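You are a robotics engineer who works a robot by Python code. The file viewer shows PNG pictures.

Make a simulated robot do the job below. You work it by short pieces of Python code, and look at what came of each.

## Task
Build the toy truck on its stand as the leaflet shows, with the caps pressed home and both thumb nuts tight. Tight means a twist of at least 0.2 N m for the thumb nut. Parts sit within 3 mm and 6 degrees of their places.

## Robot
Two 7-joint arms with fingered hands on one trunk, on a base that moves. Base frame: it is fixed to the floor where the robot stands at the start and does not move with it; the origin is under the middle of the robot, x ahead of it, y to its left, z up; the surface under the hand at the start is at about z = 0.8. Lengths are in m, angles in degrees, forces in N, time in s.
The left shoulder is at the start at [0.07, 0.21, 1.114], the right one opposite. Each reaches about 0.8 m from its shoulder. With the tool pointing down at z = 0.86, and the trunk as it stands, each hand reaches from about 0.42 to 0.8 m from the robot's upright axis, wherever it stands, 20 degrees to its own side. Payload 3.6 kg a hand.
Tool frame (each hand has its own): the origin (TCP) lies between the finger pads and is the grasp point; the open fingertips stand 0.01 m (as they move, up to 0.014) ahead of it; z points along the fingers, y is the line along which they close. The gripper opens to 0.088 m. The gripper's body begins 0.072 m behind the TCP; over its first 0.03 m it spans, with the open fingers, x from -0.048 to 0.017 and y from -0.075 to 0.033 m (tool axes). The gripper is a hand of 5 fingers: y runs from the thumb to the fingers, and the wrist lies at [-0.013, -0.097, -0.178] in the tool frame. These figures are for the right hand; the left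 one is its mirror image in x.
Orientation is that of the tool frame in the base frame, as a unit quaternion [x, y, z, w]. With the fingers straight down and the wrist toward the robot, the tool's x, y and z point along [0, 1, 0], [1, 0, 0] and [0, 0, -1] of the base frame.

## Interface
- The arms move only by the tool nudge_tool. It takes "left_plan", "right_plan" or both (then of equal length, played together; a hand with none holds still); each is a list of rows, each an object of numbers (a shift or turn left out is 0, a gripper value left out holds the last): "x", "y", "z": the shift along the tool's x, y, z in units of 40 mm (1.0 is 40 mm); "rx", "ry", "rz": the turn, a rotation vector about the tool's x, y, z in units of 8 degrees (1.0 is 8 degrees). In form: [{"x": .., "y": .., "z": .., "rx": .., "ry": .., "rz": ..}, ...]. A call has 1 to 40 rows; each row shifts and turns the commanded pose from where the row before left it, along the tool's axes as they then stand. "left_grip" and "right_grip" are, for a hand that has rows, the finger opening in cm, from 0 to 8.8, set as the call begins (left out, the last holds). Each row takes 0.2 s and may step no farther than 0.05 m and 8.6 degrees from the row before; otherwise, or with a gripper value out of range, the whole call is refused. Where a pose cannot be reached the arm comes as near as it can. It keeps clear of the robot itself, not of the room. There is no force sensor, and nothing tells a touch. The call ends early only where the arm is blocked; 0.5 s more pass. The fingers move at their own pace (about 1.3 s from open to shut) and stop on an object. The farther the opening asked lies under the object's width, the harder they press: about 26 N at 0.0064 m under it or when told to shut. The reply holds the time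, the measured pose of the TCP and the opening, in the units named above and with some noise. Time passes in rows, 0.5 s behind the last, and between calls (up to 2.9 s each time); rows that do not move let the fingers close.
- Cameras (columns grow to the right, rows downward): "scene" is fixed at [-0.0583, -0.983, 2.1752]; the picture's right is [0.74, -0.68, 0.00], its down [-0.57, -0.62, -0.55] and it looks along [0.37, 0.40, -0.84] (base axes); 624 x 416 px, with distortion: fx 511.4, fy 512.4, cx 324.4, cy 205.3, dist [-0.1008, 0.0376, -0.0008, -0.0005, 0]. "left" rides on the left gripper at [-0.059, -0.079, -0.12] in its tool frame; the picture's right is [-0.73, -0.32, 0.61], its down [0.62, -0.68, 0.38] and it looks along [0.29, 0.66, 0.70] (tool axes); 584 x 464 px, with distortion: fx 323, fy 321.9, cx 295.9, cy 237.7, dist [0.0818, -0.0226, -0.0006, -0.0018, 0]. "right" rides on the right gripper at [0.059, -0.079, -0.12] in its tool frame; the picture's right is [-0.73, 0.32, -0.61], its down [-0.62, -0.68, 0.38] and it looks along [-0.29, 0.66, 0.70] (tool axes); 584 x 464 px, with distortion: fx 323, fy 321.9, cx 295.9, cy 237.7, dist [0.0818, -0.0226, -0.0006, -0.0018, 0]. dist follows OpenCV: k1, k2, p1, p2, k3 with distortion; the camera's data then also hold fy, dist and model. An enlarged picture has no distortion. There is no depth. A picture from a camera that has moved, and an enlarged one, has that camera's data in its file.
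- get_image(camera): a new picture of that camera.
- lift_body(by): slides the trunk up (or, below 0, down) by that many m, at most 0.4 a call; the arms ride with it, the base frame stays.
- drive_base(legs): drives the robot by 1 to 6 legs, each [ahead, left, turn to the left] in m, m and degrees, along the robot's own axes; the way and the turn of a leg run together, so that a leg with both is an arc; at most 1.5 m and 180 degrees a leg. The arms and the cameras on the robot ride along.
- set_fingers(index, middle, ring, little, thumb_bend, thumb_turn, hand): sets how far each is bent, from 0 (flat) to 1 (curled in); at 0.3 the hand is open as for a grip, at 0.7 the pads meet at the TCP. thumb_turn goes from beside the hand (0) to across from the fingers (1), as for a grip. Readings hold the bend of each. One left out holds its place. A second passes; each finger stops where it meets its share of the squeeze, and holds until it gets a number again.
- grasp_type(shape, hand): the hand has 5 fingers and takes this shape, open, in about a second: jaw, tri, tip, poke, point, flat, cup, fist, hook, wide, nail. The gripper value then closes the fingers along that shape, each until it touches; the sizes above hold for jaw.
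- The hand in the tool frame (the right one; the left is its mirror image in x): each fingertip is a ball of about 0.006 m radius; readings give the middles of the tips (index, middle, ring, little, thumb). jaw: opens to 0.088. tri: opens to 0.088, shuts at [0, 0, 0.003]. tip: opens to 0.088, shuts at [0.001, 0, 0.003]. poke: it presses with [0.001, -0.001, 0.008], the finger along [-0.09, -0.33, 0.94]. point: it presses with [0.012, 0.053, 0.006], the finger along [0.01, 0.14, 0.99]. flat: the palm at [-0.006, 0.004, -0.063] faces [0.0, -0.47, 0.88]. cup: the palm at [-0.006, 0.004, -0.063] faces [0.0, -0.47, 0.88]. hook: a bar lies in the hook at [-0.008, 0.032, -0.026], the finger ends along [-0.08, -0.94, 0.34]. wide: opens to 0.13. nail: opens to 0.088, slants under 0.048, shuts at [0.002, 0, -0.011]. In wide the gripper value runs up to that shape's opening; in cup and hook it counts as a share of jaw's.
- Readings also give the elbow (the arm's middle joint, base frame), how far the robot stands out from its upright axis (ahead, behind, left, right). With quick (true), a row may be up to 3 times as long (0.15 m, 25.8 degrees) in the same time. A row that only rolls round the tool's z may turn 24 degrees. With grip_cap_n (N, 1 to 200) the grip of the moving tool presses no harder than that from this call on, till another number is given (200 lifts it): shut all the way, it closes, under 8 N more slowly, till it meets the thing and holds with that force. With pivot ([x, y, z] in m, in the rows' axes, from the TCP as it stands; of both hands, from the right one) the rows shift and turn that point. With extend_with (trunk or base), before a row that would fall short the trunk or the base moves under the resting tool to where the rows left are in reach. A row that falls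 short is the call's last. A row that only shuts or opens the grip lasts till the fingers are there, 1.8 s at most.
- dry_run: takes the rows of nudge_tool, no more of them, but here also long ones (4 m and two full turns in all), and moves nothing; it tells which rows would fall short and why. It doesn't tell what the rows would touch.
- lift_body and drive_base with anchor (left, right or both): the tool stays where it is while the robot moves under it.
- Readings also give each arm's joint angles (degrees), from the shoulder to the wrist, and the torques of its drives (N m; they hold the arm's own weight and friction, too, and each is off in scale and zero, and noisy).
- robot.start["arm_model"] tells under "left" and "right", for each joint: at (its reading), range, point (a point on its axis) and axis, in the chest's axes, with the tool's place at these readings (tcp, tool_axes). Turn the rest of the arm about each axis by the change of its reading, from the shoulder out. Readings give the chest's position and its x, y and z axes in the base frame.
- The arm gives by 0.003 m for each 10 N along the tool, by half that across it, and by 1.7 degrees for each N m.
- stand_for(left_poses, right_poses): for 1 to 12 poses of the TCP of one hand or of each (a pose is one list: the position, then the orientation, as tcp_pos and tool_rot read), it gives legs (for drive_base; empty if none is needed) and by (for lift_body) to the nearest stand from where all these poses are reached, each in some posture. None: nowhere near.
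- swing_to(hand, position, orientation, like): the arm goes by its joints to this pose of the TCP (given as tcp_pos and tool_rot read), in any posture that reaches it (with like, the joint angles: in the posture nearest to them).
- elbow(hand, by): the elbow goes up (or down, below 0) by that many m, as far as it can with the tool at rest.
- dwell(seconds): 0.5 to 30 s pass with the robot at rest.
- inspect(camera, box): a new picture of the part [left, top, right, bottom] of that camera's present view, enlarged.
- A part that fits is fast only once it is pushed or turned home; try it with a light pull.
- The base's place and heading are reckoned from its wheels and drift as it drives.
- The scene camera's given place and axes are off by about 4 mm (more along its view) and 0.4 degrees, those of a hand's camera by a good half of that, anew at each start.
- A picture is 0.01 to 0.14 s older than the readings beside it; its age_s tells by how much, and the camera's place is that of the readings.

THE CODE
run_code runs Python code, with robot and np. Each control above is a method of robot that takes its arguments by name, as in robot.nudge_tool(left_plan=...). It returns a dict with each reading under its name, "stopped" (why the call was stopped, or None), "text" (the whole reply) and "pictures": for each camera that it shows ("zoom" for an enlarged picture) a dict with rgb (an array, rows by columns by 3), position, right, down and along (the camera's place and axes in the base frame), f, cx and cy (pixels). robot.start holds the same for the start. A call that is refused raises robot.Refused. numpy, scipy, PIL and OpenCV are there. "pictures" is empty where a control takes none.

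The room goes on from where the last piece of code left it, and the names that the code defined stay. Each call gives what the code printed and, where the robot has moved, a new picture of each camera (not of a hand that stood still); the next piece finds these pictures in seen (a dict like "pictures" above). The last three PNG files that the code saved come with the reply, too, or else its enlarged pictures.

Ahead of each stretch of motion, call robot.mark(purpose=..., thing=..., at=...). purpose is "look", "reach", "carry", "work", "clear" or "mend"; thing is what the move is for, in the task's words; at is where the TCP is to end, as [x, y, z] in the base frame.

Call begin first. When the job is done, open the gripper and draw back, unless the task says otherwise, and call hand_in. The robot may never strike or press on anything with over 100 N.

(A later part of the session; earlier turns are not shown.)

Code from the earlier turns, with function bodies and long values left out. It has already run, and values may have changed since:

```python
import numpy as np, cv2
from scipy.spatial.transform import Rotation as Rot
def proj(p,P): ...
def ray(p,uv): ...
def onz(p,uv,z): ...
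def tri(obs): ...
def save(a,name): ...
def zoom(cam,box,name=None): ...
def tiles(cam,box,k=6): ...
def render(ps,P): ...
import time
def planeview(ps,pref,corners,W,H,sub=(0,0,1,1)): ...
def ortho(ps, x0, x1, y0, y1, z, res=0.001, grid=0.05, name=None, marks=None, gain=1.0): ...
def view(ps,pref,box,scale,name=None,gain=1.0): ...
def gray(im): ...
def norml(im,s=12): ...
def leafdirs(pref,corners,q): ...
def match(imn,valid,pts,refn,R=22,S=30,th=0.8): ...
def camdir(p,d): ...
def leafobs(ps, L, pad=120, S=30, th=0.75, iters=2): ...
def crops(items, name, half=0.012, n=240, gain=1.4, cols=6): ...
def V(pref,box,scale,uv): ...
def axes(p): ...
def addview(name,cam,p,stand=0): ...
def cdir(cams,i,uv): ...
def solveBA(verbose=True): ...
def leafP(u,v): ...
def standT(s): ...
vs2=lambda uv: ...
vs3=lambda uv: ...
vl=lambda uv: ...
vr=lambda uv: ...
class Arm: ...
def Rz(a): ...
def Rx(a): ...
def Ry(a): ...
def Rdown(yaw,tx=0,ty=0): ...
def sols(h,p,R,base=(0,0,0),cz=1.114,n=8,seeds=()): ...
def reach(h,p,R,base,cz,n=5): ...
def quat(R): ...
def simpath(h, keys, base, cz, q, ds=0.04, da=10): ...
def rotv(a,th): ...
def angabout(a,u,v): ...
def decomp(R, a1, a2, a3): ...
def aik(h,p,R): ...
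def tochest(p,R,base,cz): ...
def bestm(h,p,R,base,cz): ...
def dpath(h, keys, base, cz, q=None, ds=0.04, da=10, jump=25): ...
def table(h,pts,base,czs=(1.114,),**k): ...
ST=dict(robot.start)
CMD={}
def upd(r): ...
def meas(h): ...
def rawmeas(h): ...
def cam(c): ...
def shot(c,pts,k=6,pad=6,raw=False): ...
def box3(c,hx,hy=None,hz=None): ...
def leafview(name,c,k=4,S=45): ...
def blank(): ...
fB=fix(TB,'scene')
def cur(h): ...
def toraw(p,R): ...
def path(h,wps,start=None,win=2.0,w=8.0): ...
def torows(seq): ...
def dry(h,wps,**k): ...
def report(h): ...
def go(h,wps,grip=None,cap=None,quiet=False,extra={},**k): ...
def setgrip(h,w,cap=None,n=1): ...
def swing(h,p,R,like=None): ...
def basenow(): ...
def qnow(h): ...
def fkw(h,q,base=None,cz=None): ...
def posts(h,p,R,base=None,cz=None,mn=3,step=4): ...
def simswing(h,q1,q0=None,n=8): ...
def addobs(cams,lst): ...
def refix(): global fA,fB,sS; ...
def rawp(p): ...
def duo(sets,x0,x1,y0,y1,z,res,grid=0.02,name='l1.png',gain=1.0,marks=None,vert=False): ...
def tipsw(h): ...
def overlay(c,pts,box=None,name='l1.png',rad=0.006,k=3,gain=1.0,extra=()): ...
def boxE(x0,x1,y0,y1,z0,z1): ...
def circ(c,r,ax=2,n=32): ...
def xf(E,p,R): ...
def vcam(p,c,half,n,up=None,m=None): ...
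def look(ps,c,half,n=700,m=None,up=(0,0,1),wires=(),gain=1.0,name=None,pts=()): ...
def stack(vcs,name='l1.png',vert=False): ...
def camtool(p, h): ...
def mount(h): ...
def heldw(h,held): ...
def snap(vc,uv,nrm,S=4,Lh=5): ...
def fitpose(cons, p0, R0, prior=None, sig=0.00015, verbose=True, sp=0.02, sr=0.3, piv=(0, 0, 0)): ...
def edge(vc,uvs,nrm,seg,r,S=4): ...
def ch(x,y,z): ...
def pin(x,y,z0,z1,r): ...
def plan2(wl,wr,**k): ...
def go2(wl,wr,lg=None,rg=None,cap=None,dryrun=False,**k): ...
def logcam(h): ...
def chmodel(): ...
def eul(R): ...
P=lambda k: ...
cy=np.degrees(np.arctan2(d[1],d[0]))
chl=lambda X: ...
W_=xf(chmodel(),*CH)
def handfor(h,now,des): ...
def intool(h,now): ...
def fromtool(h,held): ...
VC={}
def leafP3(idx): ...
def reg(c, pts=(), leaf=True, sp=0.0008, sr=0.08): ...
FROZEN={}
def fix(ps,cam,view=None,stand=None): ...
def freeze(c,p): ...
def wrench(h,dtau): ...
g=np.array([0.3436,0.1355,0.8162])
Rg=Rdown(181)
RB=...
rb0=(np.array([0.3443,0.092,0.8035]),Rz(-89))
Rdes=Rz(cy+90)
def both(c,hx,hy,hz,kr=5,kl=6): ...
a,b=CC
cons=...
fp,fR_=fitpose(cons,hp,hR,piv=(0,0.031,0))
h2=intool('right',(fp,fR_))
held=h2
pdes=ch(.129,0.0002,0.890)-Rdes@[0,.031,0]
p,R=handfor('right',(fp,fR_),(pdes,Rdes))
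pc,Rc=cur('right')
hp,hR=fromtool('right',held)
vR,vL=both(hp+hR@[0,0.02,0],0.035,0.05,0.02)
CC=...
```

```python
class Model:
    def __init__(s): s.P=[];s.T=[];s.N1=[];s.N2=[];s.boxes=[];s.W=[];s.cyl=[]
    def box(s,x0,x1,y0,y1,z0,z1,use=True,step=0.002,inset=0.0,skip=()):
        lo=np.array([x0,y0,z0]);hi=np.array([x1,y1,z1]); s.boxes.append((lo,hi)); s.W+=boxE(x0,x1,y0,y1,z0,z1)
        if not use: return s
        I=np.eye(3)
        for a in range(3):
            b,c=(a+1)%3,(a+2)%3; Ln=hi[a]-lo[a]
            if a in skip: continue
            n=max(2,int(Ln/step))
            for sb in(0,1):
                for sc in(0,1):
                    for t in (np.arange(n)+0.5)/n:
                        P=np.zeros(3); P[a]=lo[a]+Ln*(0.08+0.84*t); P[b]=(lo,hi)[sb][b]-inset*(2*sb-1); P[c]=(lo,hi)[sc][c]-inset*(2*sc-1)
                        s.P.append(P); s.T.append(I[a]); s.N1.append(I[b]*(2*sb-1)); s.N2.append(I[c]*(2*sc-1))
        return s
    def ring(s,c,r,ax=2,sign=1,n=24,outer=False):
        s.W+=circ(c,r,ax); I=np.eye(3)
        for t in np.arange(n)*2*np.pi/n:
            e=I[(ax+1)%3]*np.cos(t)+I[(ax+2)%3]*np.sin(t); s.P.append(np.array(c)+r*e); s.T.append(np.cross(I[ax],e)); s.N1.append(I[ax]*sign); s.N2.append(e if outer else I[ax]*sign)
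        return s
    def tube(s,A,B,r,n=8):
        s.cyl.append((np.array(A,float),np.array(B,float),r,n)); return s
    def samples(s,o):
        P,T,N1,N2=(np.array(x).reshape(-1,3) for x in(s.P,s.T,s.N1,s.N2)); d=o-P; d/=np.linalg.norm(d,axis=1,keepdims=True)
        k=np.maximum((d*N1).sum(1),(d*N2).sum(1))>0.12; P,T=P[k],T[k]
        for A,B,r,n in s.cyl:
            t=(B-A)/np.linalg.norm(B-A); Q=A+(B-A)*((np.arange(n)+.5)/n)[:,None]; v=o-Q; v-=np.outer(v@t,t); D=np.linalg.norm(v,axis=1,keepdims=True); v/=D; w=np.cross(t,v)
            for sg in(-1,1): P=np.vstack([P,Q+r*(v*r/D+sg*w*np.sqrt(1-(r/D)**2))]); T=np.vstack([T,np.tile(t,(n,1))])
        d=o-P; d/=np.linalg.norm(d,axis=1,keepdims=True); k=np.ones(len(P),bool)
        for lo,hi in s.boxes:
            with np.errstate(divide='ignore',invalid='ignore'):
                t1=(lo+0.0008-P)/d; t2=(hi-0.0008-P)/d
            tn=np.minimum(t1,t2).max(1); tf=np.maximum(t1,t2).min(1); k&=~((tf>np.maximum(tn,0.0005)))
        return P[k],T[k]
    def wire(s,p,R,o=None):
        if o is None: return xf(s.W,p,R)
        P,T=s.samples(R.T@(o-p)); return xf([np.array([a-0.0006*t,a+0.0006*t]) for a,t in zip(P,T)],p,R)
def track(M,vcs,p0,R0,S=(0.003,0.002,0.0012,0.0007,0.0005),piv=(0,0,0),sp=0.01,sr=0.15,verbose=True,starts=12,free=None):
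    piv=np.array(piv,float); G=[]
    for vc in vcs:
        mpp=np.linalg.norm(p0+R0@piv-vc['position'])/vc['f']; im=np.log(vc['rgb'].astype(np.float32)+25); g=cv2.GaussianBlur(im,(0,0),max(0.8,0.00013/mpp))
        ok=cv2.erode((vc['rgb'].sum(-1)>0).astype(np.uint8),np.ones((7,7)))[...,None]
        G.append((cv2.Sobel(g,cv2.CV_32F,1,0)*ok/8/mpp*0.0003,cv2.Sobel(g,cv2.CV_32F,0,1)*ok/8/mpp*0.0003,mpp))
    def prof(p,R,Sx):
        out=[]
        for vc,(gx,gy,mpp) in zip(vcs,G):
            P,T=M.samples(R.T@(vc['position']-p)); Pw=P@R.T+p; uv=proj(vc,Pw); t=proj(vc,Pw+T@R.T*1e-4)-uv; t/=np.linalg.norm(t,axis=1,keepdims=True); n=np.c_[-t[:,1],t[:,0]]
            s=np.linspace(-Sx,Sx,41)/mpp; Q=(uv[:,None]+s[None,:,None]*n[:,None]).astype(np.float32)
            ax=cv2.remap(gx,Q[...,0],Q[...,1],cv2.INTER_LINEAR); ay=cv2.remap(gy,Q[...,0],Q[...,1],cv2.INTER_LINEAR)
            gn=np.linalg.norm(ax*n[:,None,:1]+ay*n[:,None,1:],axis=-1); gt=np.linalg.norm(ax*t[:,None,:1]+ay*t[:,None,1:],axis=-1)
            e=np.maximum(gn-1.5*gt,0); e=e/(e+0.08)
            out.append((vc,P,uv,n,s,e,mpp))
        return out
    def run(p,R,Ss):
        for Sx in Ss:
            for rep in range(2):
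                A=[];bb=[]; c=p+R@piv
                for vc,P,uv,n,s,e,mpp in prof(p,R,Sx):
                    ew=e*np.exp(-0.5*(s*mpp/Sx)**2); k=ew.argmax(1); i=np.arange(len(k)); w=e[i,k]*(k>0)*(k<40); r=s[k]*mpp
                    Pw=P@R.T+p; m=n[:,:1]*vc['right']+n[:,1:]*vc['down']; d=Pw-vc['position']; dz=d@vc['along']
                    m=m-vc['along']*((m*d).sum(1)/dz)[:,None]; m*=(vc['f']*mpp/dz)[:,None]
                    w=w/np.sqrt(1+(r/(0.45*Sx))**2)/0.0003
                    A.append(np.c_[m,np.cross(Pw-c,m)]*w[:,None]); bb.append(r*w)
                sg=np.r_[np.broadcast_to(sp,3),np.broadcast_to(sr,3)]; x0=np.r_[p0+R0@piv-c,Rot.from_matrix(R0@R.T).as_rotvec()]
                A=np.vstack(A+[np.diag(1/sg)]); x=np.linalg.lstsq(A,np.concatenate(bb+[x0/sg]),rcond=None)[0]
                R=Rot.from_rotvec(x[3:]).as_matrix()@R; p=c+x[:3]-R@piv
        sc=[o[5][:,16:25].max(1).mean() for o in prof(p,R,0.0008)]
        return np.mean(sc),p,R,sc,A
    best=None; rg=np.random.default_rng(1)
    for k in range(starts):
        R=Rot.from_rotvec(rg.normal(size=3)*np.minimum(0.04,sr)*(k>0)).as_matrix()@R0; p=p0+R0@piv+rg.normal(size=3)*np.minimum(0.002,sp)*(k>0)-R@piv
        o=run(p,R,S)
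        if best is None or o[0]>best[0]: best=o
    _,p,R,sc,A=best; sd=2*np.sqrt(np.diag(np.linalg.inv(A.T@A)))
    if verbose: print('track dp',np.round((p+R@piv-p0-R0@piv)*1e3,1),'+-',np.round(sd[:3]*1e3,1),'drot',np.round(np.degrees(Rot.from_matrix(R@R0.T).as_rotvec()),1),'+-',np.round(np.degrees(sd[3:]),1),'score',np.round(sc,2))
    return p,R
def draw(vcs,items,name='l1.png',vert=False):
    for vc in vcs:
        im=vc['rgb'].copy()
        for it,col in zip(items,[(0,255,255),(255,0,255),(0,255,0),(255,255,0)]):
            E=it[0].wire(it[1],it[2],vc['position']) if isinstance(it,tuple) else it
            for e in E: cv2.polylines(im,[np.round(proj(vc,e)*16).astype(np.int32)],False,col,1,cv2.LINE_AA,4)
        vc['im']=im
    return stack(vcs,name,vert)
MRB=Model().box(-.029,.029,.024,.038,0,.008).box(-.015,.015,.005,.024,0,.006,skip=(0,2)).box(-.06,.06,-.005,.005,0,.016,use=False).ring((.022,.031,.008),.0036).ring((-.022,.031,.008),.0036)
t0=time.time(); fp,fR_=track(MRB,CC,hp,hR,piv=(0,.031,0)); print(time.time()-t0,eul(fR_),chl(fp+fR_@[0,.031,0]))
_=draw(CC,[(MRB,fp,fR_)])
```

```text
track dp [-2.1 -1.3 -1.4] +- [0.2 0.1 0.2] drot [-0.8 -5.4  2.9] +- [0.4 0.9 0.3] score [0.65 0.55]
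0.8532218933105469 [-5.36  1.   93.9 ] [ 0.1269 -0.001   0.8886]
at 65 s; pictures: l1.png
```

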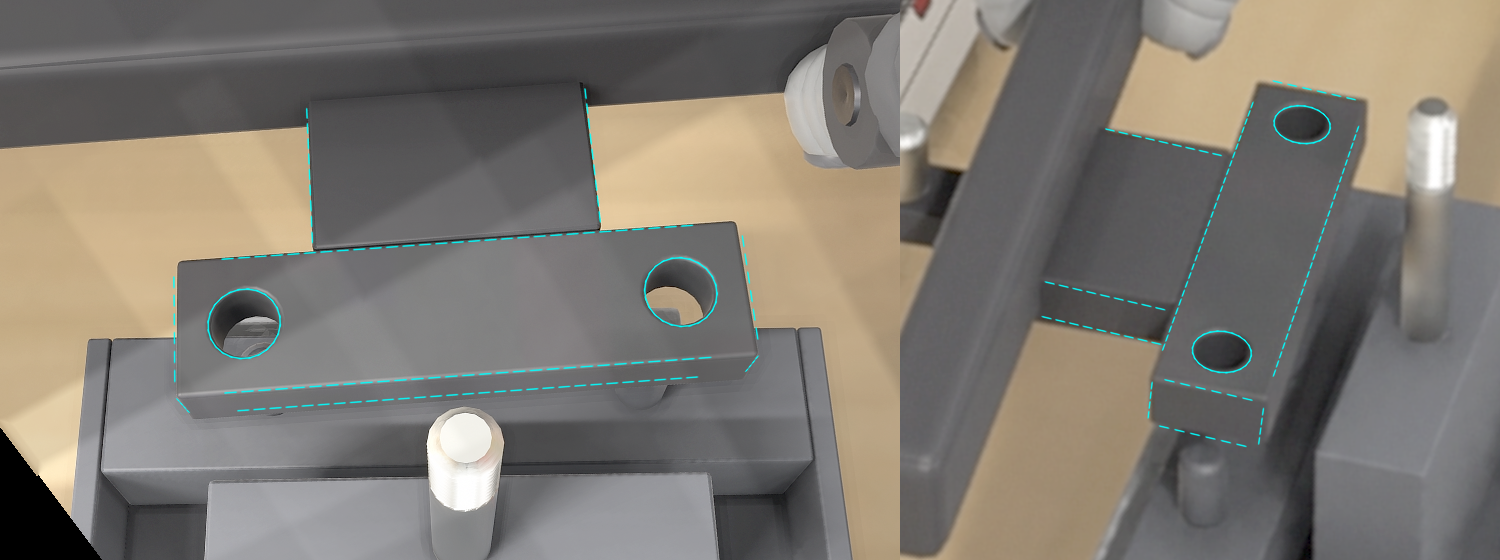

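```python
def observe(h,M,held,piv,half=0.045,gain=1.5,cams=('right','left'),n=(800,600),m=520,doreg=True,extra=(),est=None,**k):
    hp,hR=fromtool(h,held) if est is None else est; c=hp+hR@np.array(piv); vcs=[]
    for cm,nn in zip(cams,n):
        if doreg and cm!='scene': reg(cm)
        T=shot(cm,box3(c,half*0.8,half*0.8,half*0.5),k=6 if cm!=h else 5); vcs.append(look(T,c,half*nn/800,nn,m,gain=gain))
    fp,fR=track(M,vcs,hp,hR,piv=piv,**k); draw(vcs,[(M,fp,fR)]+list(extra)); return (fp,fR),vcs
def perr(now,des,piv):
    piv=np.array(piv); e=now[0]+now[1]@piv-des[0]-des[1]@piv; a=np.degrees(Rot.from_matrix(now[1]@des[1].T).as_rotvec())
    print('off target mm',np.round(e*1e3,1),'deg',np.round(a,1)); return e,a
_reg=reg; REGD={}
def reg(c,**k):
    key=(c,tuple(cam(c)['position']))
    if key in VC and not k: return
    _reg(c,**k)
FROZEN.clear()
piv=(0,.031,0)
held=intool('right',(fp,fR_)); des=(ch(.1275,0.0,0.8808)-Rdes@piv,Rdes)
p,R=handfor('right',(fp,fR_),des)
r=go('right',[(p,R,0.003,1.5)])
now,CC=observe('right',MRB,held,piv,extra=[W_]); e,a=perr(now,des,piv); held=intool('right',now)
```

```text
right t 66.4 at [ 0.6461 -0.3051  0.8899] err mm [1.  1.5 0. ] deg [ 0.02  0.04 -0.03] grip 0.0058 q [80.2, 44.1, -127.3, 45.7, -38.8, 18.9, 165.2] cz 1.2821
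_tmp 82 leaflet points
reg right [-0.04  0.26 -1.03  0.    0.02 -0.04] cost 2.5
_tmp 138 leaflet points
reg left [ 0.26 -0.22 -0.33 -0.01  0.02 -0.06] cost 5.1
track dp [ 1.5  0.8 -1.3] +- [0.2 0.1 0.2] drot [-0.6  0.7 -1. ] +- [0.4 0.9 0.2] score [0.67 0.51]
off target mm [ 1.5  0.8 -1.3] deg [-0.6  0.7 -1. ]
at 66 s; pictures: scene, right, l1.png
```

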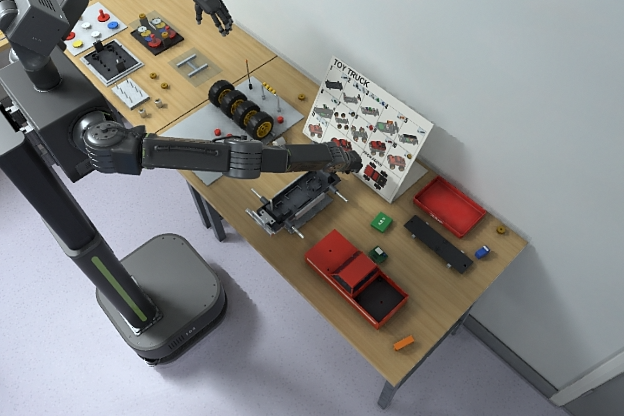

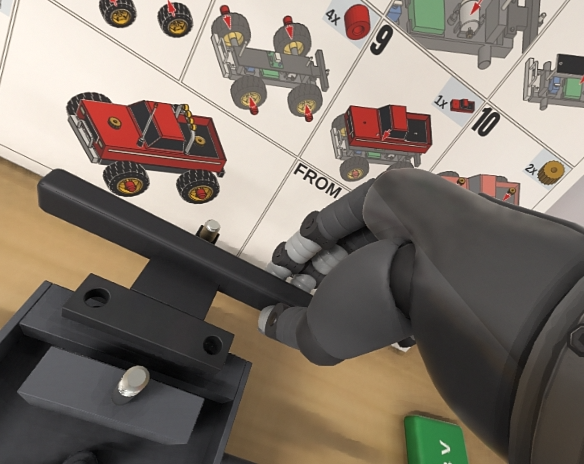

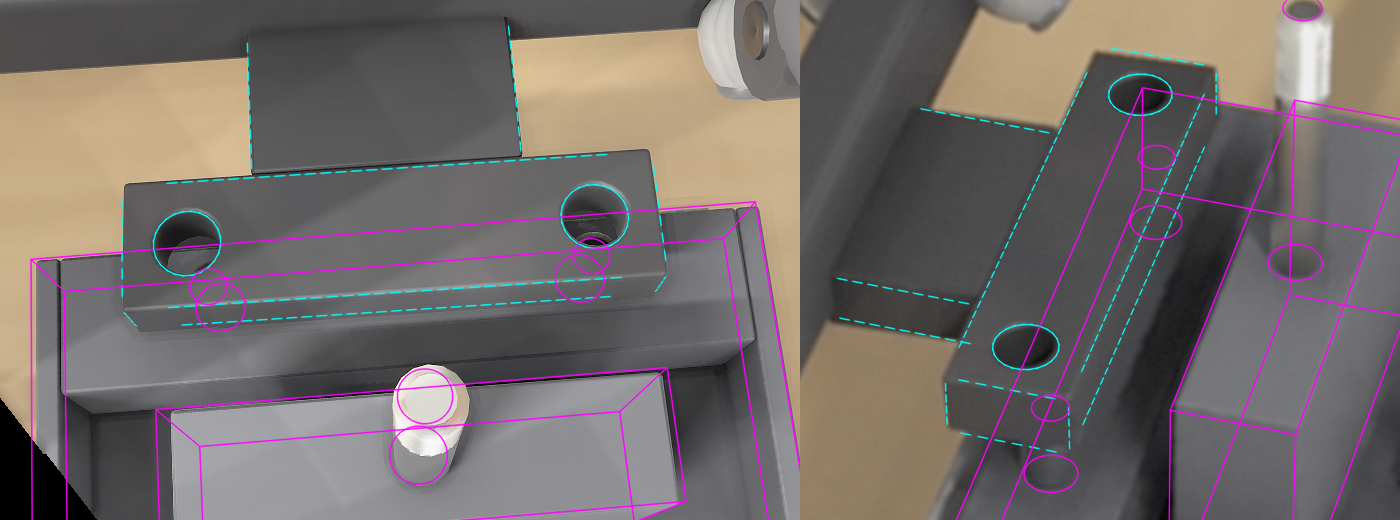

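```python
robot.mark(purpose='carry',thing='rear bumper',at=[0.643,-0.307,0.879])
des=(ch(.1274,-0.0002,0.8797)-Rdes@piv,Rdes); p,R=handfor('right',now,des)
r=go('right',[(p,R,0.001,0.7),(p-[0,0,0.0118],R,0.003)])
now,CC=observe('right',MRB,held,piv,extra=[W_]); e,a=perr(now,(ch(.1275,0,0.868)-Rdes@piv,Rdes),piv)
```

```text
right t 68.3 at [ 0.644  -0.3055  0.8784] err mm [-0.1  1.7  0.2] deg [ 0.03  0.14 -0.09] grip 0.0057 q [76.3, 44.0, -122.3, 43.1, -36.9, 19.5, 159.7] cz 1.2821
_tmp 75 leaflet points
reg right [ 0.64  1.06 -0.42 -0.04  0.03  0.04] cost 3.6
_tmp 149 leaflet points
reg left [ 0.3  -0.26 -0.2  -0.01  0.02 -0.06] cost 5.0
track dp [-0.3 -0.2  1.4] +- [0.2 0.1 0.2] drot [-0.7  1.9 -0.4] +- [0.5 0.8 0.2] score [0.77 0.53]
off target mm [-0.4 -0.4  1.3] deg [-0.7  1.9 -0.4]
at 68 s; pictures: scene, right, l1.png
```

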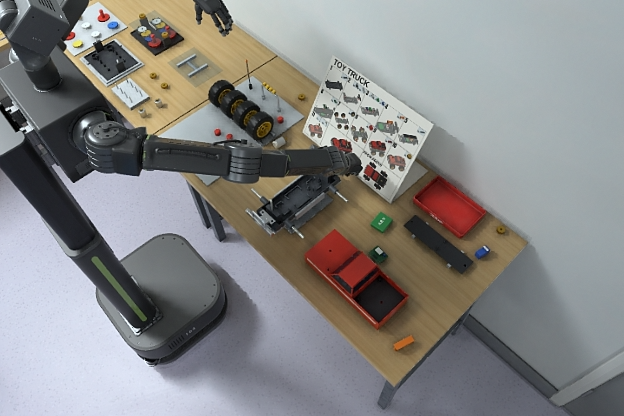

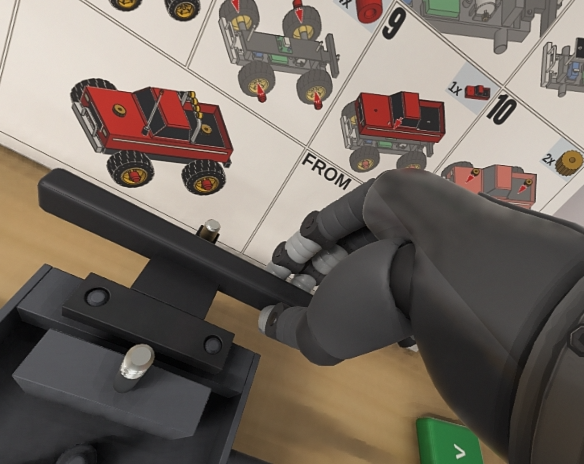

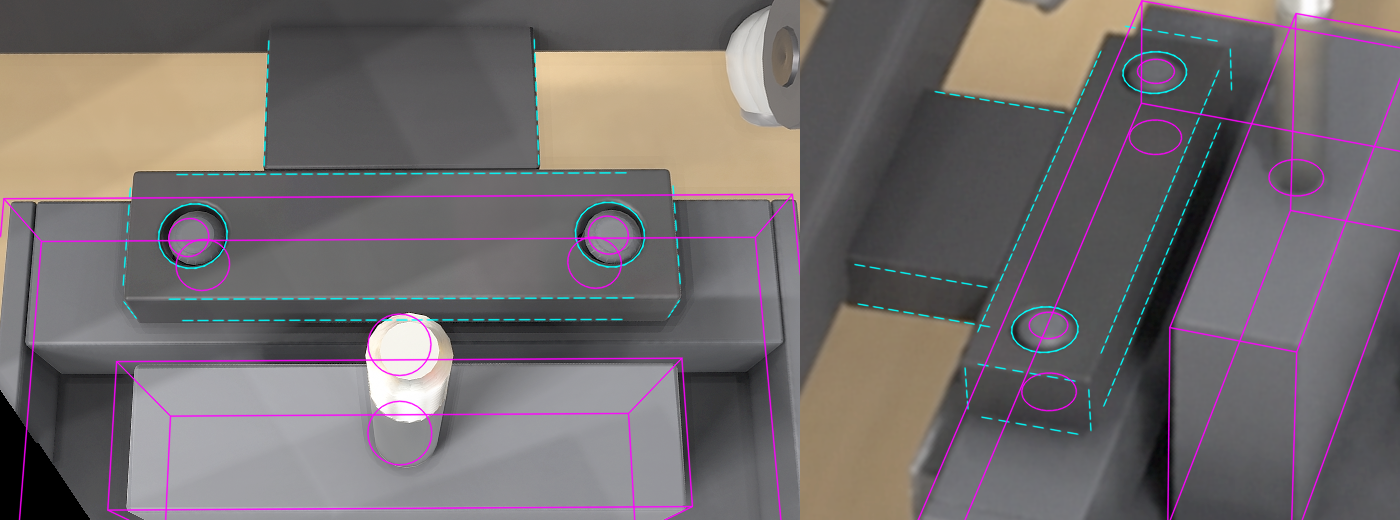

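```python
pc,Rc=cur('right')
robot.mark(purpose='clear',thing='rear bumper',at=[float(pc[0]),float(pc[1]),0.92])
r=go('right',[(pc+[0,0,0.0001],Rc,0.001),(pc+[0,-0.001,0.004],Rc,0.002),(pc+[0,-0.003,0.045],Rc,0.015)],grip=0.026)
Rp=Ry(10)@Rdown(cy); ballc=np.array([0.0005,0.0495,0.0027]); tgt=ch(.1265,0,0.876)
pp=tgt+[0,0,0.006]-Rp@ballc
robot.mark(purpose='work',thing='rear bumper',at=[float(x) for x in pp])
r=go('right',[(pc+[-0.02,0,0.08],Rc,0.03),(pp+[0.003,0,0.055],Rp,0.03),(pp+[0,0,0.008],Rp,0.012)],grip=0.088)
print(ST['right_fingertips'])
tau0=np.array(ST['right_joint torques'])
RBseat=(ch(.1275,0,0.868)-Rdes@piv,Rdes)
vR,vL=both(tgt+[0,0,0.02],0.04,0.04,0.035)
CC=stack([look(vR,tgt+[0,0,0.01],0.045,700,560,wires=[xf(RB,*RBseat)],gain=1.6),look(vL,tgt+[0,0,0.02],0.05,700,560,wires=[xf(RB,*RBseat)],gain=1.6)])
```

```text
right t 71.3 at [ 0.6438 -0.3091  0.9215] err mm [-0.3  1.1 -1.7] deg [ 0.02 -0.01 -0.27] grip 0.0251 q [86.7, 47.5, -130.8, 51.9, -40.7, 19.3, 167.4] cz 1.2821
right t 72.5 at [ 0.6203 -0.3006  0.9488] err mm [ 58.4 -35.1  47.5] deg [ 8.54 -8.84 -5.55] grip 0.081 q [100.3, 49.8, -145.7, 65.5, -42.5, 15.7, 173.9] cz 1.2821
[[0.0081, 0.0489, 0.0023], [-0.0067, 0.05, 0.004], [-0.0219, -0.0054, -0.0472], [-0.03, -0.0072, -0.052], [0.0006, -0.0501, 0.0013]]
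at 74 s; pictures: scene, right, l1.png
```

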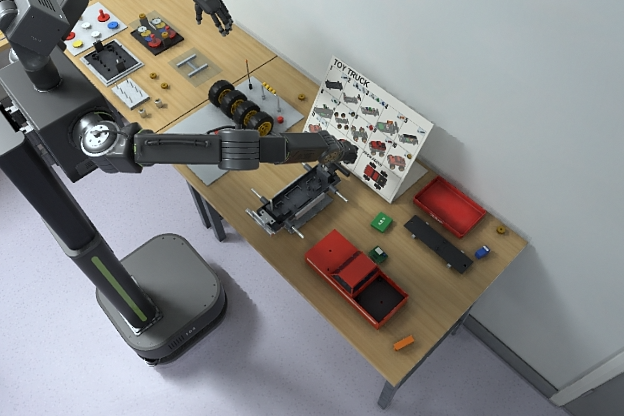

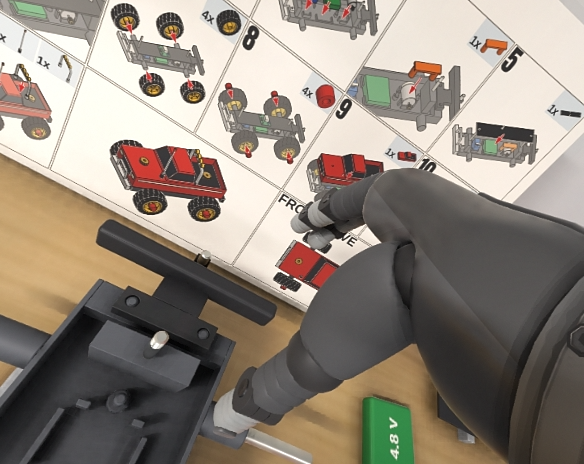

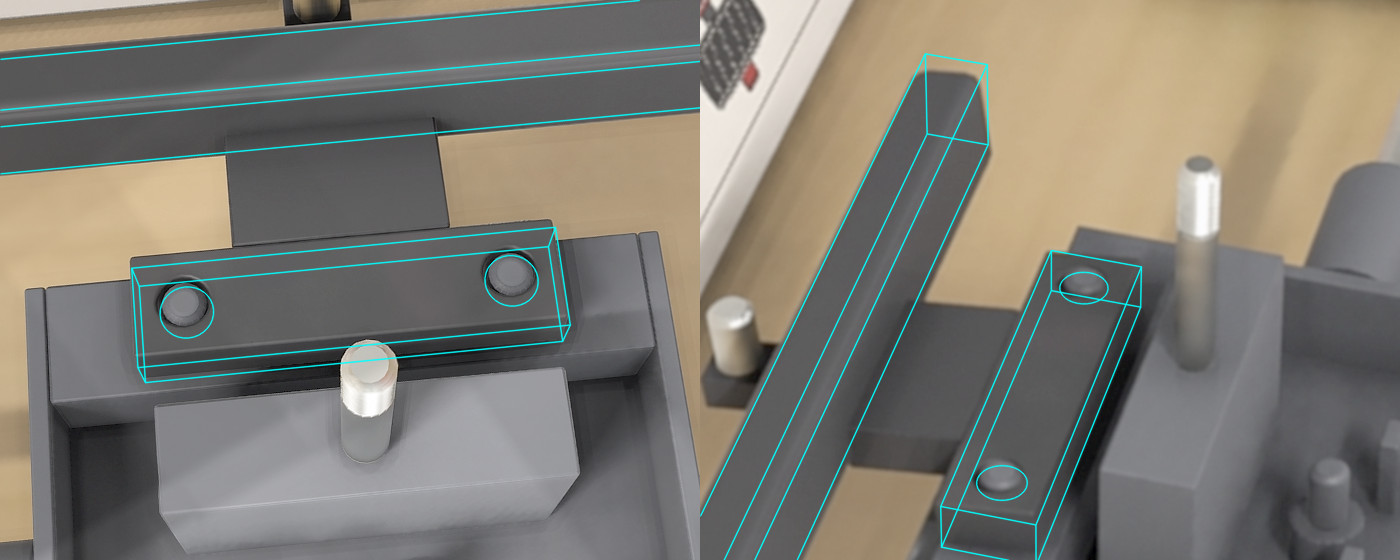

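```python
print(r['text'][-500:] if 'short' not in r['text'] else [l for l in r['text'].split('\n') if 'short' in l])
def go(h,wps,grip=None,cap=None,quiet=False,extra={},check=True,**k):
    seq=path(h,wps,**k); rows=torows(seq); n=len(rows); nc=-(-n//40); per=-(-n//nc); i=0
    if check and n>3 and 'extend_with' not in extra:
        s2=seq if n<=40 else [seq[j] for j in np.linspace(0,n,41).round().astype(int)]
        t=robot.dry_run(**{h+'_plan':torows(s2)})['text']
        if 'every row is in reach' not in t: print(n,'rows;',t[:500]); raise RuntimeError('not in reach, nothing moved')
    while i<n:
        a={h+'_plan':rows[i:i+per],**extra}
        if grip is not None and i==0: a[h+'_grip']=grip*100
        if cap is not None and i==0: a['grip_cap_n']=cap
        r=upd(robot.nudge_tool(**a)); i+=per
        CMD[h]=seq[min(i,n)]
        sh=[l for l in r['text'].split('\n') if 'short' in l or 'blocked' in l]
        if r['stopped'] or sh:
            report(h); CMD[h]=rawmeas(h); print(sh); raise RuntimeError('stopped')
    if not quiet: report(h)
    return r
CMD['right']=rawmeas('right')
posts('right',*cur('right'),step=4); print(ST['right_elbow'])
```

```text
['right hand out of reach, approached as far as the arm can: row 3 (row 3: joint 3, 7 at its end (1 is at the shoulder); short by 0.014 m and 2.0 degrees)']
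2 sw -180 m  4 [  38.   19.   22.   64. -158.   76.  159.] elbow [ 0.27 -0.2   1.07]
2 sw -116 m  5 [ 62.  -3.  75.  64. 155.  75. 124.] elbow [ 0.34 -0.1   1.15]
2 sw -100 m 10 [ 70.  -4.  89.  64. 144.  71. 117.] elbow [ 0.36 -0.1   1.18]
2 sw  -84 m 15 [ 79.  -3. 103.  64. 133.  65. 110.] elbow [ 0.37 -0.1   1.22]
2 sw  -68 m 22 [ 86.  -0. 117.  64. 122.  58. 104.] elbow [ 0.37 -0.11  1.25]
2 sw  -52 m 16 [ 93.   4. 131.  64. 112.  50.  99.] elbow [ 0.37 -0.14  1.28]
2 sw  -36 m  3 [ 99.  10. 144.  64. 100.  42.  96.] elbow [ 0.37 -0.16  1.31]
2 sw   76 m  3 [  76.   58.  -99.   64.  -85.   32. -169.] elbow [ 0.25 -0.33  1.23]
2 sw  172 m  6 [  37.   22.   15.   64. -153.   75.  163.] elbow [ 0.26 -0.21  1.08]
3 sw -180 m  4 [ 38.  19.  22.  64.  22. -76. -21.] elbow [ 0.27 -0.2   1.07]
3 sw -116 m  5 [ 62.  -3.  75.  64. -25. -75. -56.] elbow [ 0.34 -0.1   1.15]
3 sw -100 m 10 [ 70.  -4.  89.  64. -36. -71. -63.] elbow [ 0.36 -0.1   1.18]
3 sw  -84 m 15 [ 79.  -3. 103.  64. -47. -65. -70.] elbow [ 0.37 -0.1   1.22]
3 sw  -68 m 22 [ 86.  -0. 117.  64. -58. -58. -76.] elbow [ 0.37 -0.11  1.25]
3 sw  -52 m 16 [ 93.   4. 131.  64. -69. -50. -81.] elbow [ 0.37 -0.14  1.28]
3 sw  -36 m  3 [ 99.  10. 144.  64. -80. -42. -84.] elbow [ 0.37 -0.16  1.31]
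3 sw   59 m 23 [  90.   55. -124.   64.  112.  -23.    7.] elbow [ 0.26 -0.33  1.27]
3 sw   76 m 48 [ 76.  58. -99.  64.  95. -32.  11.] elbow [ 0.25 -0.33  1.23]
3 sw   92 m 40 [ 61.  57. -72.  64.  82. -41.  11.] elbow [ 0.24 -0.33  1.2 ]
3 sw  108 m 32 [ 48.  53. -48.  64.  70. -49.   8.] elbow [ 0.23 -0.32  1.16]
3 sw  124 m 24 [ 40.  47. -28.  64.  60. -57.   3.] elbow [ 0.23 -0.3   1.13]
3 sw  140 m 17 [ 36.  39. -12.  64.  49. -64.  -3.] elbow [ 0.23 -0.28  1.1 ]
3 sw  156 m 11 [ 36.  31.   2.  64.  38. -70.  -9.] elbow [ 0.24 -0.25  1.09]
3 sw  172 m  6 [ 37.  22.  15.  64.  27. -75. -17.] elbow [ 0.26 -0.21  1.08]
[0.279, -0.3161, 1.2964]
at 74 s; pictures: none, as the robot has not moved
```

```python
def bestq(h,p,R,near=None,br=None,base=None,cz=None,minm=None):
    if base is None: base,cz=basenow()
    Q,M,E=aik(h,*tochest(p,R,base,cz)); Q=np.degrees(Q); M=M.copy()
    if br is not None:
        for b in range(4):
            if b not in np.atleast_1d(br): M[b]=-99
    sc=np.minimum(M,30 if minm is None else minm)
    if near is not None: sc=sc-0.02*np.abs(Q-np.array(near)).sum(-1)
    b,i=np.unravel_index(sc.argmax(),sc.shape); print('posture',Q[b,i].round(),'margin %.0f'%M[b,i],'branch',b); return Q[b,i]
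HP=np.array([[0.007,0.055,0.01],[0,-0.056,0.008],[-0.048,0.035,-0.03],[0.075,-0.09,-0.11],[0.02,0.06,-0.07]])
def simswing(h,q1,q0=None,n=8):
    q0=qnow(h) if q0 is None else q0; H=HP*([1,1,1] if h=='right' else [-1,1,1])
    for s in np.linspace(0,1,n+1):
        p,R,E,W=fkw(h,q0+(np.radians(q1)-q0)*s); X=H@R.T+p; print(np.round(p,3),'z',np.round(R[:,2],2),'low',np.round(X[X[:,2].argmin()],3),'far x',np.round(X[X[:,0].argmax()],3))
tg=pp+[0,0,0.10]
q1=bestq('right',tg,Rp,br=3,near=ST['right_joint angles']); simswing('right',q1)
```

```text
posture [  97.   63. -117.   86.   82.  -44.   28.] margin 30 branch 3
[ 0.617 -0.301  0.95 ] z [-0.01  0.16 -0.99] low [ 0.672 -0.296  0.94 ] far x [ 0.679 -0.296  1.021]
[ 0.64  -0.281  0.971] z [ 0.14  0.2  -0.97] low [ 0.586 -0.278  0.956] far x [ 0.696 -0.274  0.971]
[ 0.659 -0.277  0.992] z [ 0.28  0.19 -0.94] low [ 0.607 -0.273  0.97 ] far x [ 0.714 -0.272  0.999]
[ 0.669 -0.285  1.008] z [ 0.36  0.13 -0.92] low [ 0.62  -0.278  0.981] far x [ 0.724 -0.282  1.019]
[ 0.668 -0.297  1.014] z [ 0.37  0.05 -0.93] low [ 0.619 -0.288  0.987] far x [ 0.723 -0.298  1.025]
[ 0.655 -0.306  1.011] z [ 0.3  -0.02 -0.95] low [ 0.605 -0.295  0.987] far x [ 0.711 -0.309  1.019]
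[ 0.631 -0.305  1.003] z [ 0.17 -0.05 -0.98] low [ 0.578 -0.295  0.985] far x [ 0.687 -0.309  1.003]
[ 0.599 -0.292  0.995] z [-0.   -0.04 -1.  ] low [ 0.655 -0.292  0.985] far x [ 0.661 -0.277  1.064]
[ 0.562 -0.266  0.993] z [-0.17  0.   -0.98] low [ 0.614 -0.258  0.974] far x [ 0.633 -0.245  1.052]
at 74 s; pictures: none, as the robot has not moved
```

```python
tg=pp+[0,0,0.07]; q1=bestq('right',tg,Rp,br=3,near=[76,58,-99,64,95,-32,11])
r=swing('right',tg,Rp,like=q1)
r=go('right',[(pp+[0,0,0.02],Rp,0.02),(pp+[0,0,0.006],Rp,0.008)])
tau0=np.array(ST['right_joint torques']); print(ST['right_fingertips'][:2])
vR,vL=both(tgt+[0,0,0.02],0.04,0.04,0.035)
CC=stack([look(vR,tgt+[0,0,0.005],0.04,600,480,wires=[xf(RB,*RBseat)],gain=1.6),look(vL,tgt+[0,0,0.02],0.05,600,480,wires=[xf(RB,*RBseat)],gain=1.6)])
```

```text
posture [ 79.  64. -97.  84.  75. -47.  26.] margin 34 branch 3
right t 78.2 at [ 0.5612 -0.2665  0.9631] err mm [-0.6 -0.9 -0.2] deg [-0.04 -0.18 -0.24] grip 0.081 q [78.3, 65.1, -95.9, 86.3, 73.2, -48.2, 27.7] cz 1.2789
right t 80.1 at [ 0.5607 -0.2649  0.9005] err mm [-1.1  0.7  1.2] deg [-0.03  0.15 -0.16] grip 0.081 q [71.0, 60.8, -96.7, 79.7, 71.1, -40.4, 28.1] cz 1.2789
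[[0.0081, 0.0489, 0.0023], [-0.0067, 0.05, 0.004]]
at 81 s; pictures: scene, right, l1.png
```

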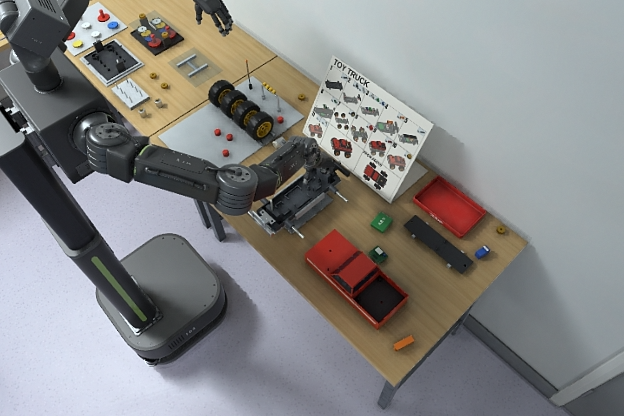

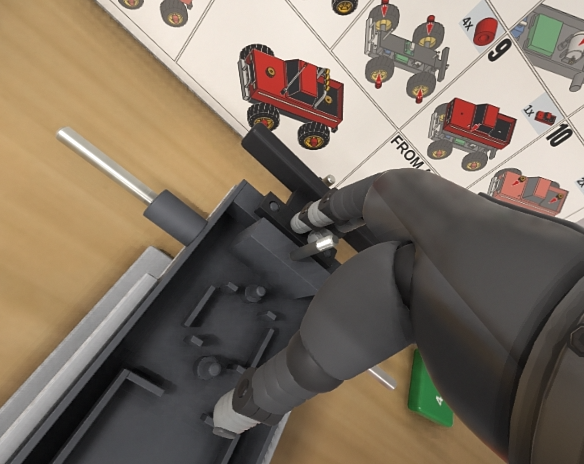

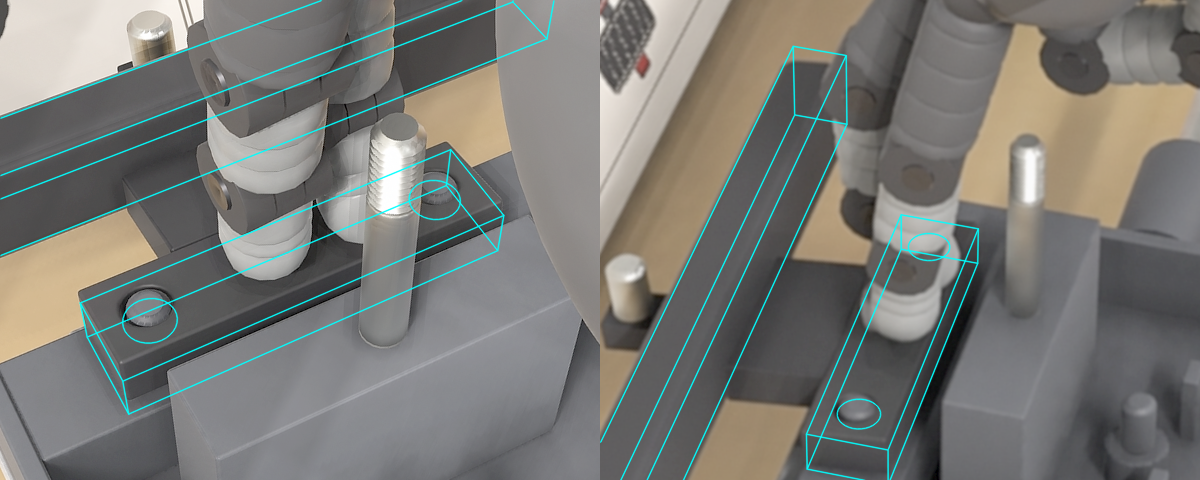

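```python
r=go('right',[(pp+[0.0005,0,0.001],Rp,0.003),(pp+[0.0005,0,-0.0055],Rp,0.002)])
print(ST['right_fingertips'][:2],'force',wrench('right',np.array(ST['right_joint torques'])-tau0))
robot.mark(purpose='clear',thing='rear bumper',at=[float(pp[0]),float(pp[1]),0.965])
r=go('right',[(pp+[0.001,0,0.012],Rp,0.008),(pp+[0.002,0.002,0.072],Rp,0.03)])
now,CC=observe('right',MRB,None,piv,est=RBseat,m=420); e,a=perr(now,RBseat,piv)
mc=np.array([0.598,-0.026,0.8135])
vL=shot('left',box3(mc,0.035,0.03,0.02)); 
duo([vL,fB],0.56,0.64,-0.06,0.01,0.8135,0.00015,0.01,'l2.png')
```

```text
right t 84.7 at [ 0.5632 -0.264   0.8949] err mm [0.9 1.6 7.1] deg [-0.09 -1.08  0.01] grip 0.0793 q [69.9, 60.0, -96.6, 78.4, 70.0, -38.6, 28.5] cz 1.2775
[[0.0081, 0.0489, 0.0023], [-0.0073, 0.0477, 0.0032]] force [ -0.4   0.3 -12.7]
right t 86.8 at [ 0.5636 -0.262   0.9667] err mm [-0.2  1.6  1.4] deg [-0.03 -0.02 -0.08] grip 0.0813 q [77.8, 64.6, -94.9, 86.2, 73.0, -49.0, 27.8] cz 1.2788
_tmp 134 leaflet points
reg right [-0.15  1.65  0.47 -0.08  0.01 -0.04] cost 9.7
_tmp 149 leaflet points
reg left [ 0.21 -0.12 -0.23 -0.    0.03 -0.07] cost 5.1
track dp [-0.3 -0.5  0.5] +- [0.2 0.2 0.3] drot [-0.8 -1.8 -0.2] +- [0.5 0.8 0.3] score [0.69 0.53]
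off target mm [-0.3 -0.5  0.5] deg [-0.8 -1.8 -0.2]
at 96 s; pictures: scene, right, l1.png, l2.png
```

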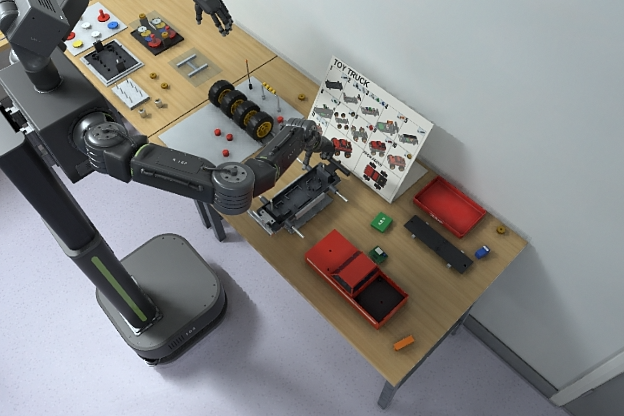

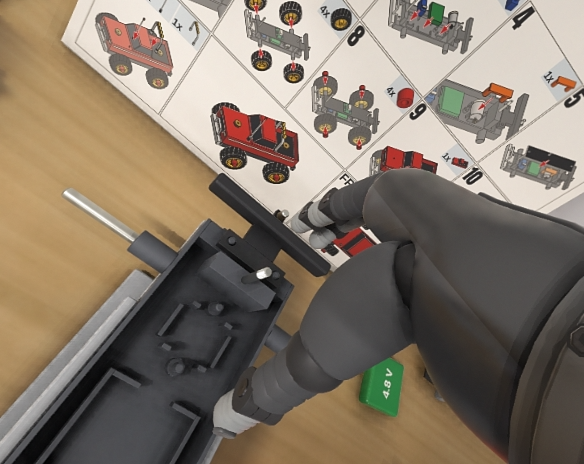

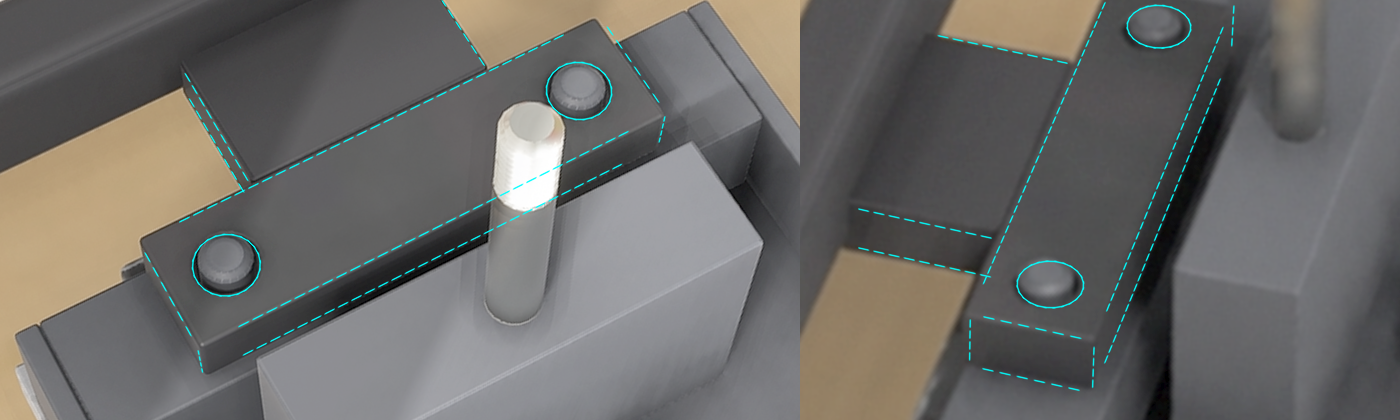

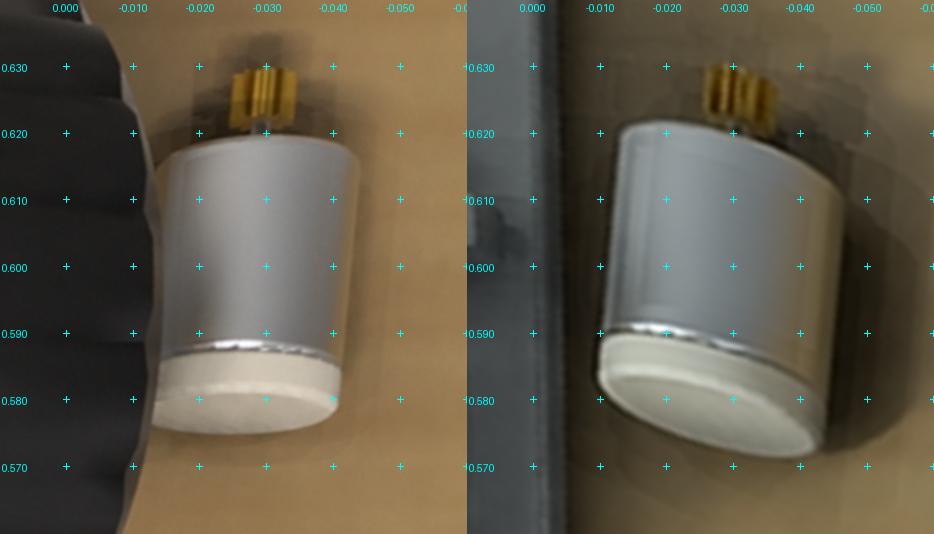

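```python
robot.mark(purpose='reach',thing='motor',at=[0.597,-0.0275,0.819])
r=go('right',[((0.585,-0.12,0.97),Rdown(55)),((0.597,-0.032,0.90),Rdown(85.5),0.03),((0.597,-0.0275,0.87),Rdown(85.5),0.015)],grip=0.038)
MM=Model().tube((-.019,0,0),(.019,0,0),0.0128,12).ring((-.019,0,0),0.0125,0,-1,32,True).ring((.019,0,0),0.0125,0,1,32,True).tube((.024,0,0),(.032,0,0),0.0046,3)
est=(np.array([0.597,-0.0275,0.8125]),Rz(-4.5))
vR=shot('right',box3(est[0],0.035,0.03,0.02),k=5)
CC=[look(vR,est[0],0.04,700,500),look(fB,est[0],0.035,600,500)]
now=track(MM,CC,*est,sr=[0.001,0.003,0.1]); print(now[0],eul(now[1])); _=draw(CC,[(MM,*now)])
```

```text
right t 100.2 at [ 0.5987 -0.028   0.8699] err mm [ 1.7 -0.5 -0.1] deg [ 0.13  0.34 -0.11] grip 0.0372 q [62.8, 24.3, -79.6, 43.5, 112.6, -60.7, -82.3] cz 1.278
track dp [ 2.2  2.9 -3. ] +- [0.4 0.6 1. ] drot [-0. -0. -1.] +- [0.1 0.3 0.7] score [0.41 0.56]
[ 0.5992 -0.0246  0.8095] [ 0.   -0.03 -5.49]
at 100 s; pictures: scene, right, l1.png
```

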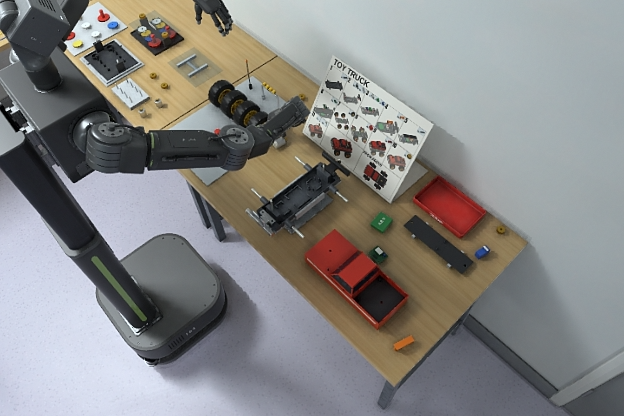

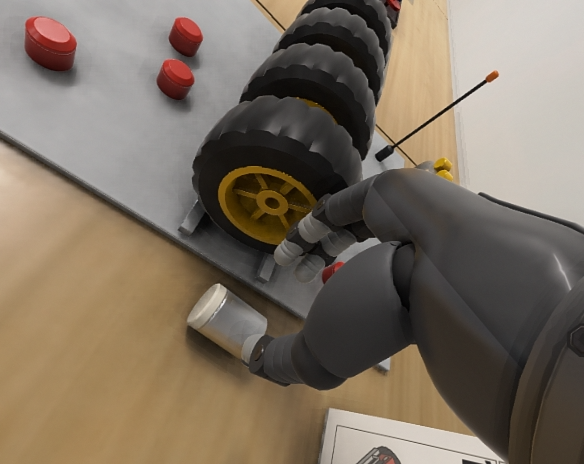

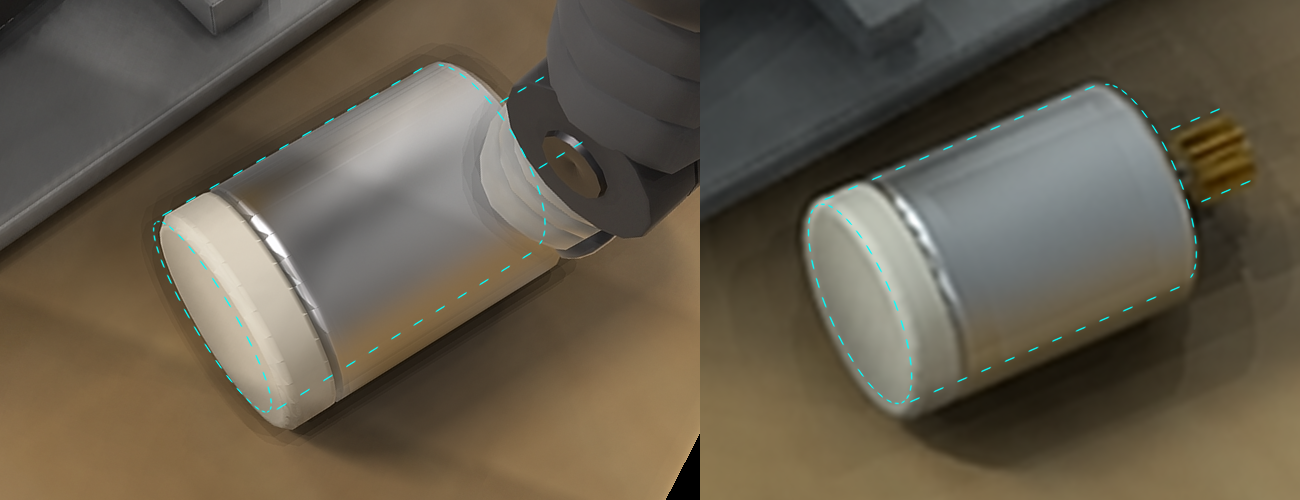

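```python
MM=Model().tube((-.017,0,0),(.017,0,0),0.014,14).ring((-.019,0,0),0.013,0,-1,32,True).ring((.0185,0,0),0.0133,0,1,32,True).tube((.024,0,0),(.031,0,0),0.0046,3)
est=(np.array([0.5985,-0.0275,0.8133]),Rz(-5))
now=track(MM,CC,*est,sp=[0.01,0.01,0.0002],sr=[0.001,0.003,0.1]); print(now[0],eul(now[1])); _=draw(CC,[(MM,*now)],'l2.png')
yw=eul(now[1])[2]; Rg=Rdown(90+yw); g=now[0]*[1,1,0]+[0,0,0.8195]
assert np.linalg.norm(now[0]-est[0])<0.003
r=go('right',[(g+[0,0,0.02],Rg,0.018),(g,Rg,0.008)])
r=setgrip('right',0.0225)
held=intool('right',now)
robot.mark(purpose='carry',thing='motor',at=[0.545,-0.2655,0.879])
r=go('right',[(g+[0,0,0.016],Rg,0.008),(g+[-0.003,-0.02,0.09],Rg,0.025)])
print(ST['right_fingertips'])
hp,hR=fromtool('right',held); vR=shot('right',box3(hp,0.035,0.03,0.02),k=5)
_=draw([look(vR,hp,0.04,700,500)],[(MM,hp,hR)])
```

```text
track dp [-0.3 -0.4 -0.2] +- [0.2 0.2 0.3] drot [-0.  -0.  -0.7] +- [0.1 0.3 0.5] score [0.66 0.53]
[ 0.5982 -0.0279  0.8131] [ 0.   -0.03 -5.73]
right t 102.8 at [ 0.5982 -0.0284  0.8183] err mm [ 0.1 -0.5 -1.2] deg [-0.23  0.01  0.09] grip 0.0372 q [59.1, 15.1, -76.2, 24.7, 113.5, -61.1, -93.8] cz 1.278
right t 104.3 at [ 0.5981 -0.0285  0.8182] err mm [-0.  -0.6 -1.3] deg [-0.23  0.01  0.09] grip 0.0222 q [59.1, 15.1, -76.2, 24.7, 113.5, -61.1, -93.8] cz 1.278
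  tips [[0.0071, 0.0168, 0.003], [-0.0083, 0.0172, 0.0033], [-0.0209, -0.0068, -0.0512], [-0.0299, -0.0059, -0.0565], [0.0008, -0.0182, 0.002]] bend [0.6, 0.6, 0.99, 1.0, 0.58, 1.0]
right t 107.3 at [ 0.596  -0.0461  0.9072] err mm [ 0.8  1.8 -2.3] deg [-0.23  0.01  0.09] grip 0.0238 q [66.4, 31.7, -81.6, 54.3, 113.0, -60.8, -75.9] cz 1.2775
[[0.0081, 0.018, 0.0034], [-0.0072, 0.018, 0.0029], [-0.0202, -0.0034, -0.055], [-0.0305, -0.0035, -0.059], [0.0005, -0.0194, 0.0021]]
at 107 s; pictures: scene, right, l2.png, l1.png
```

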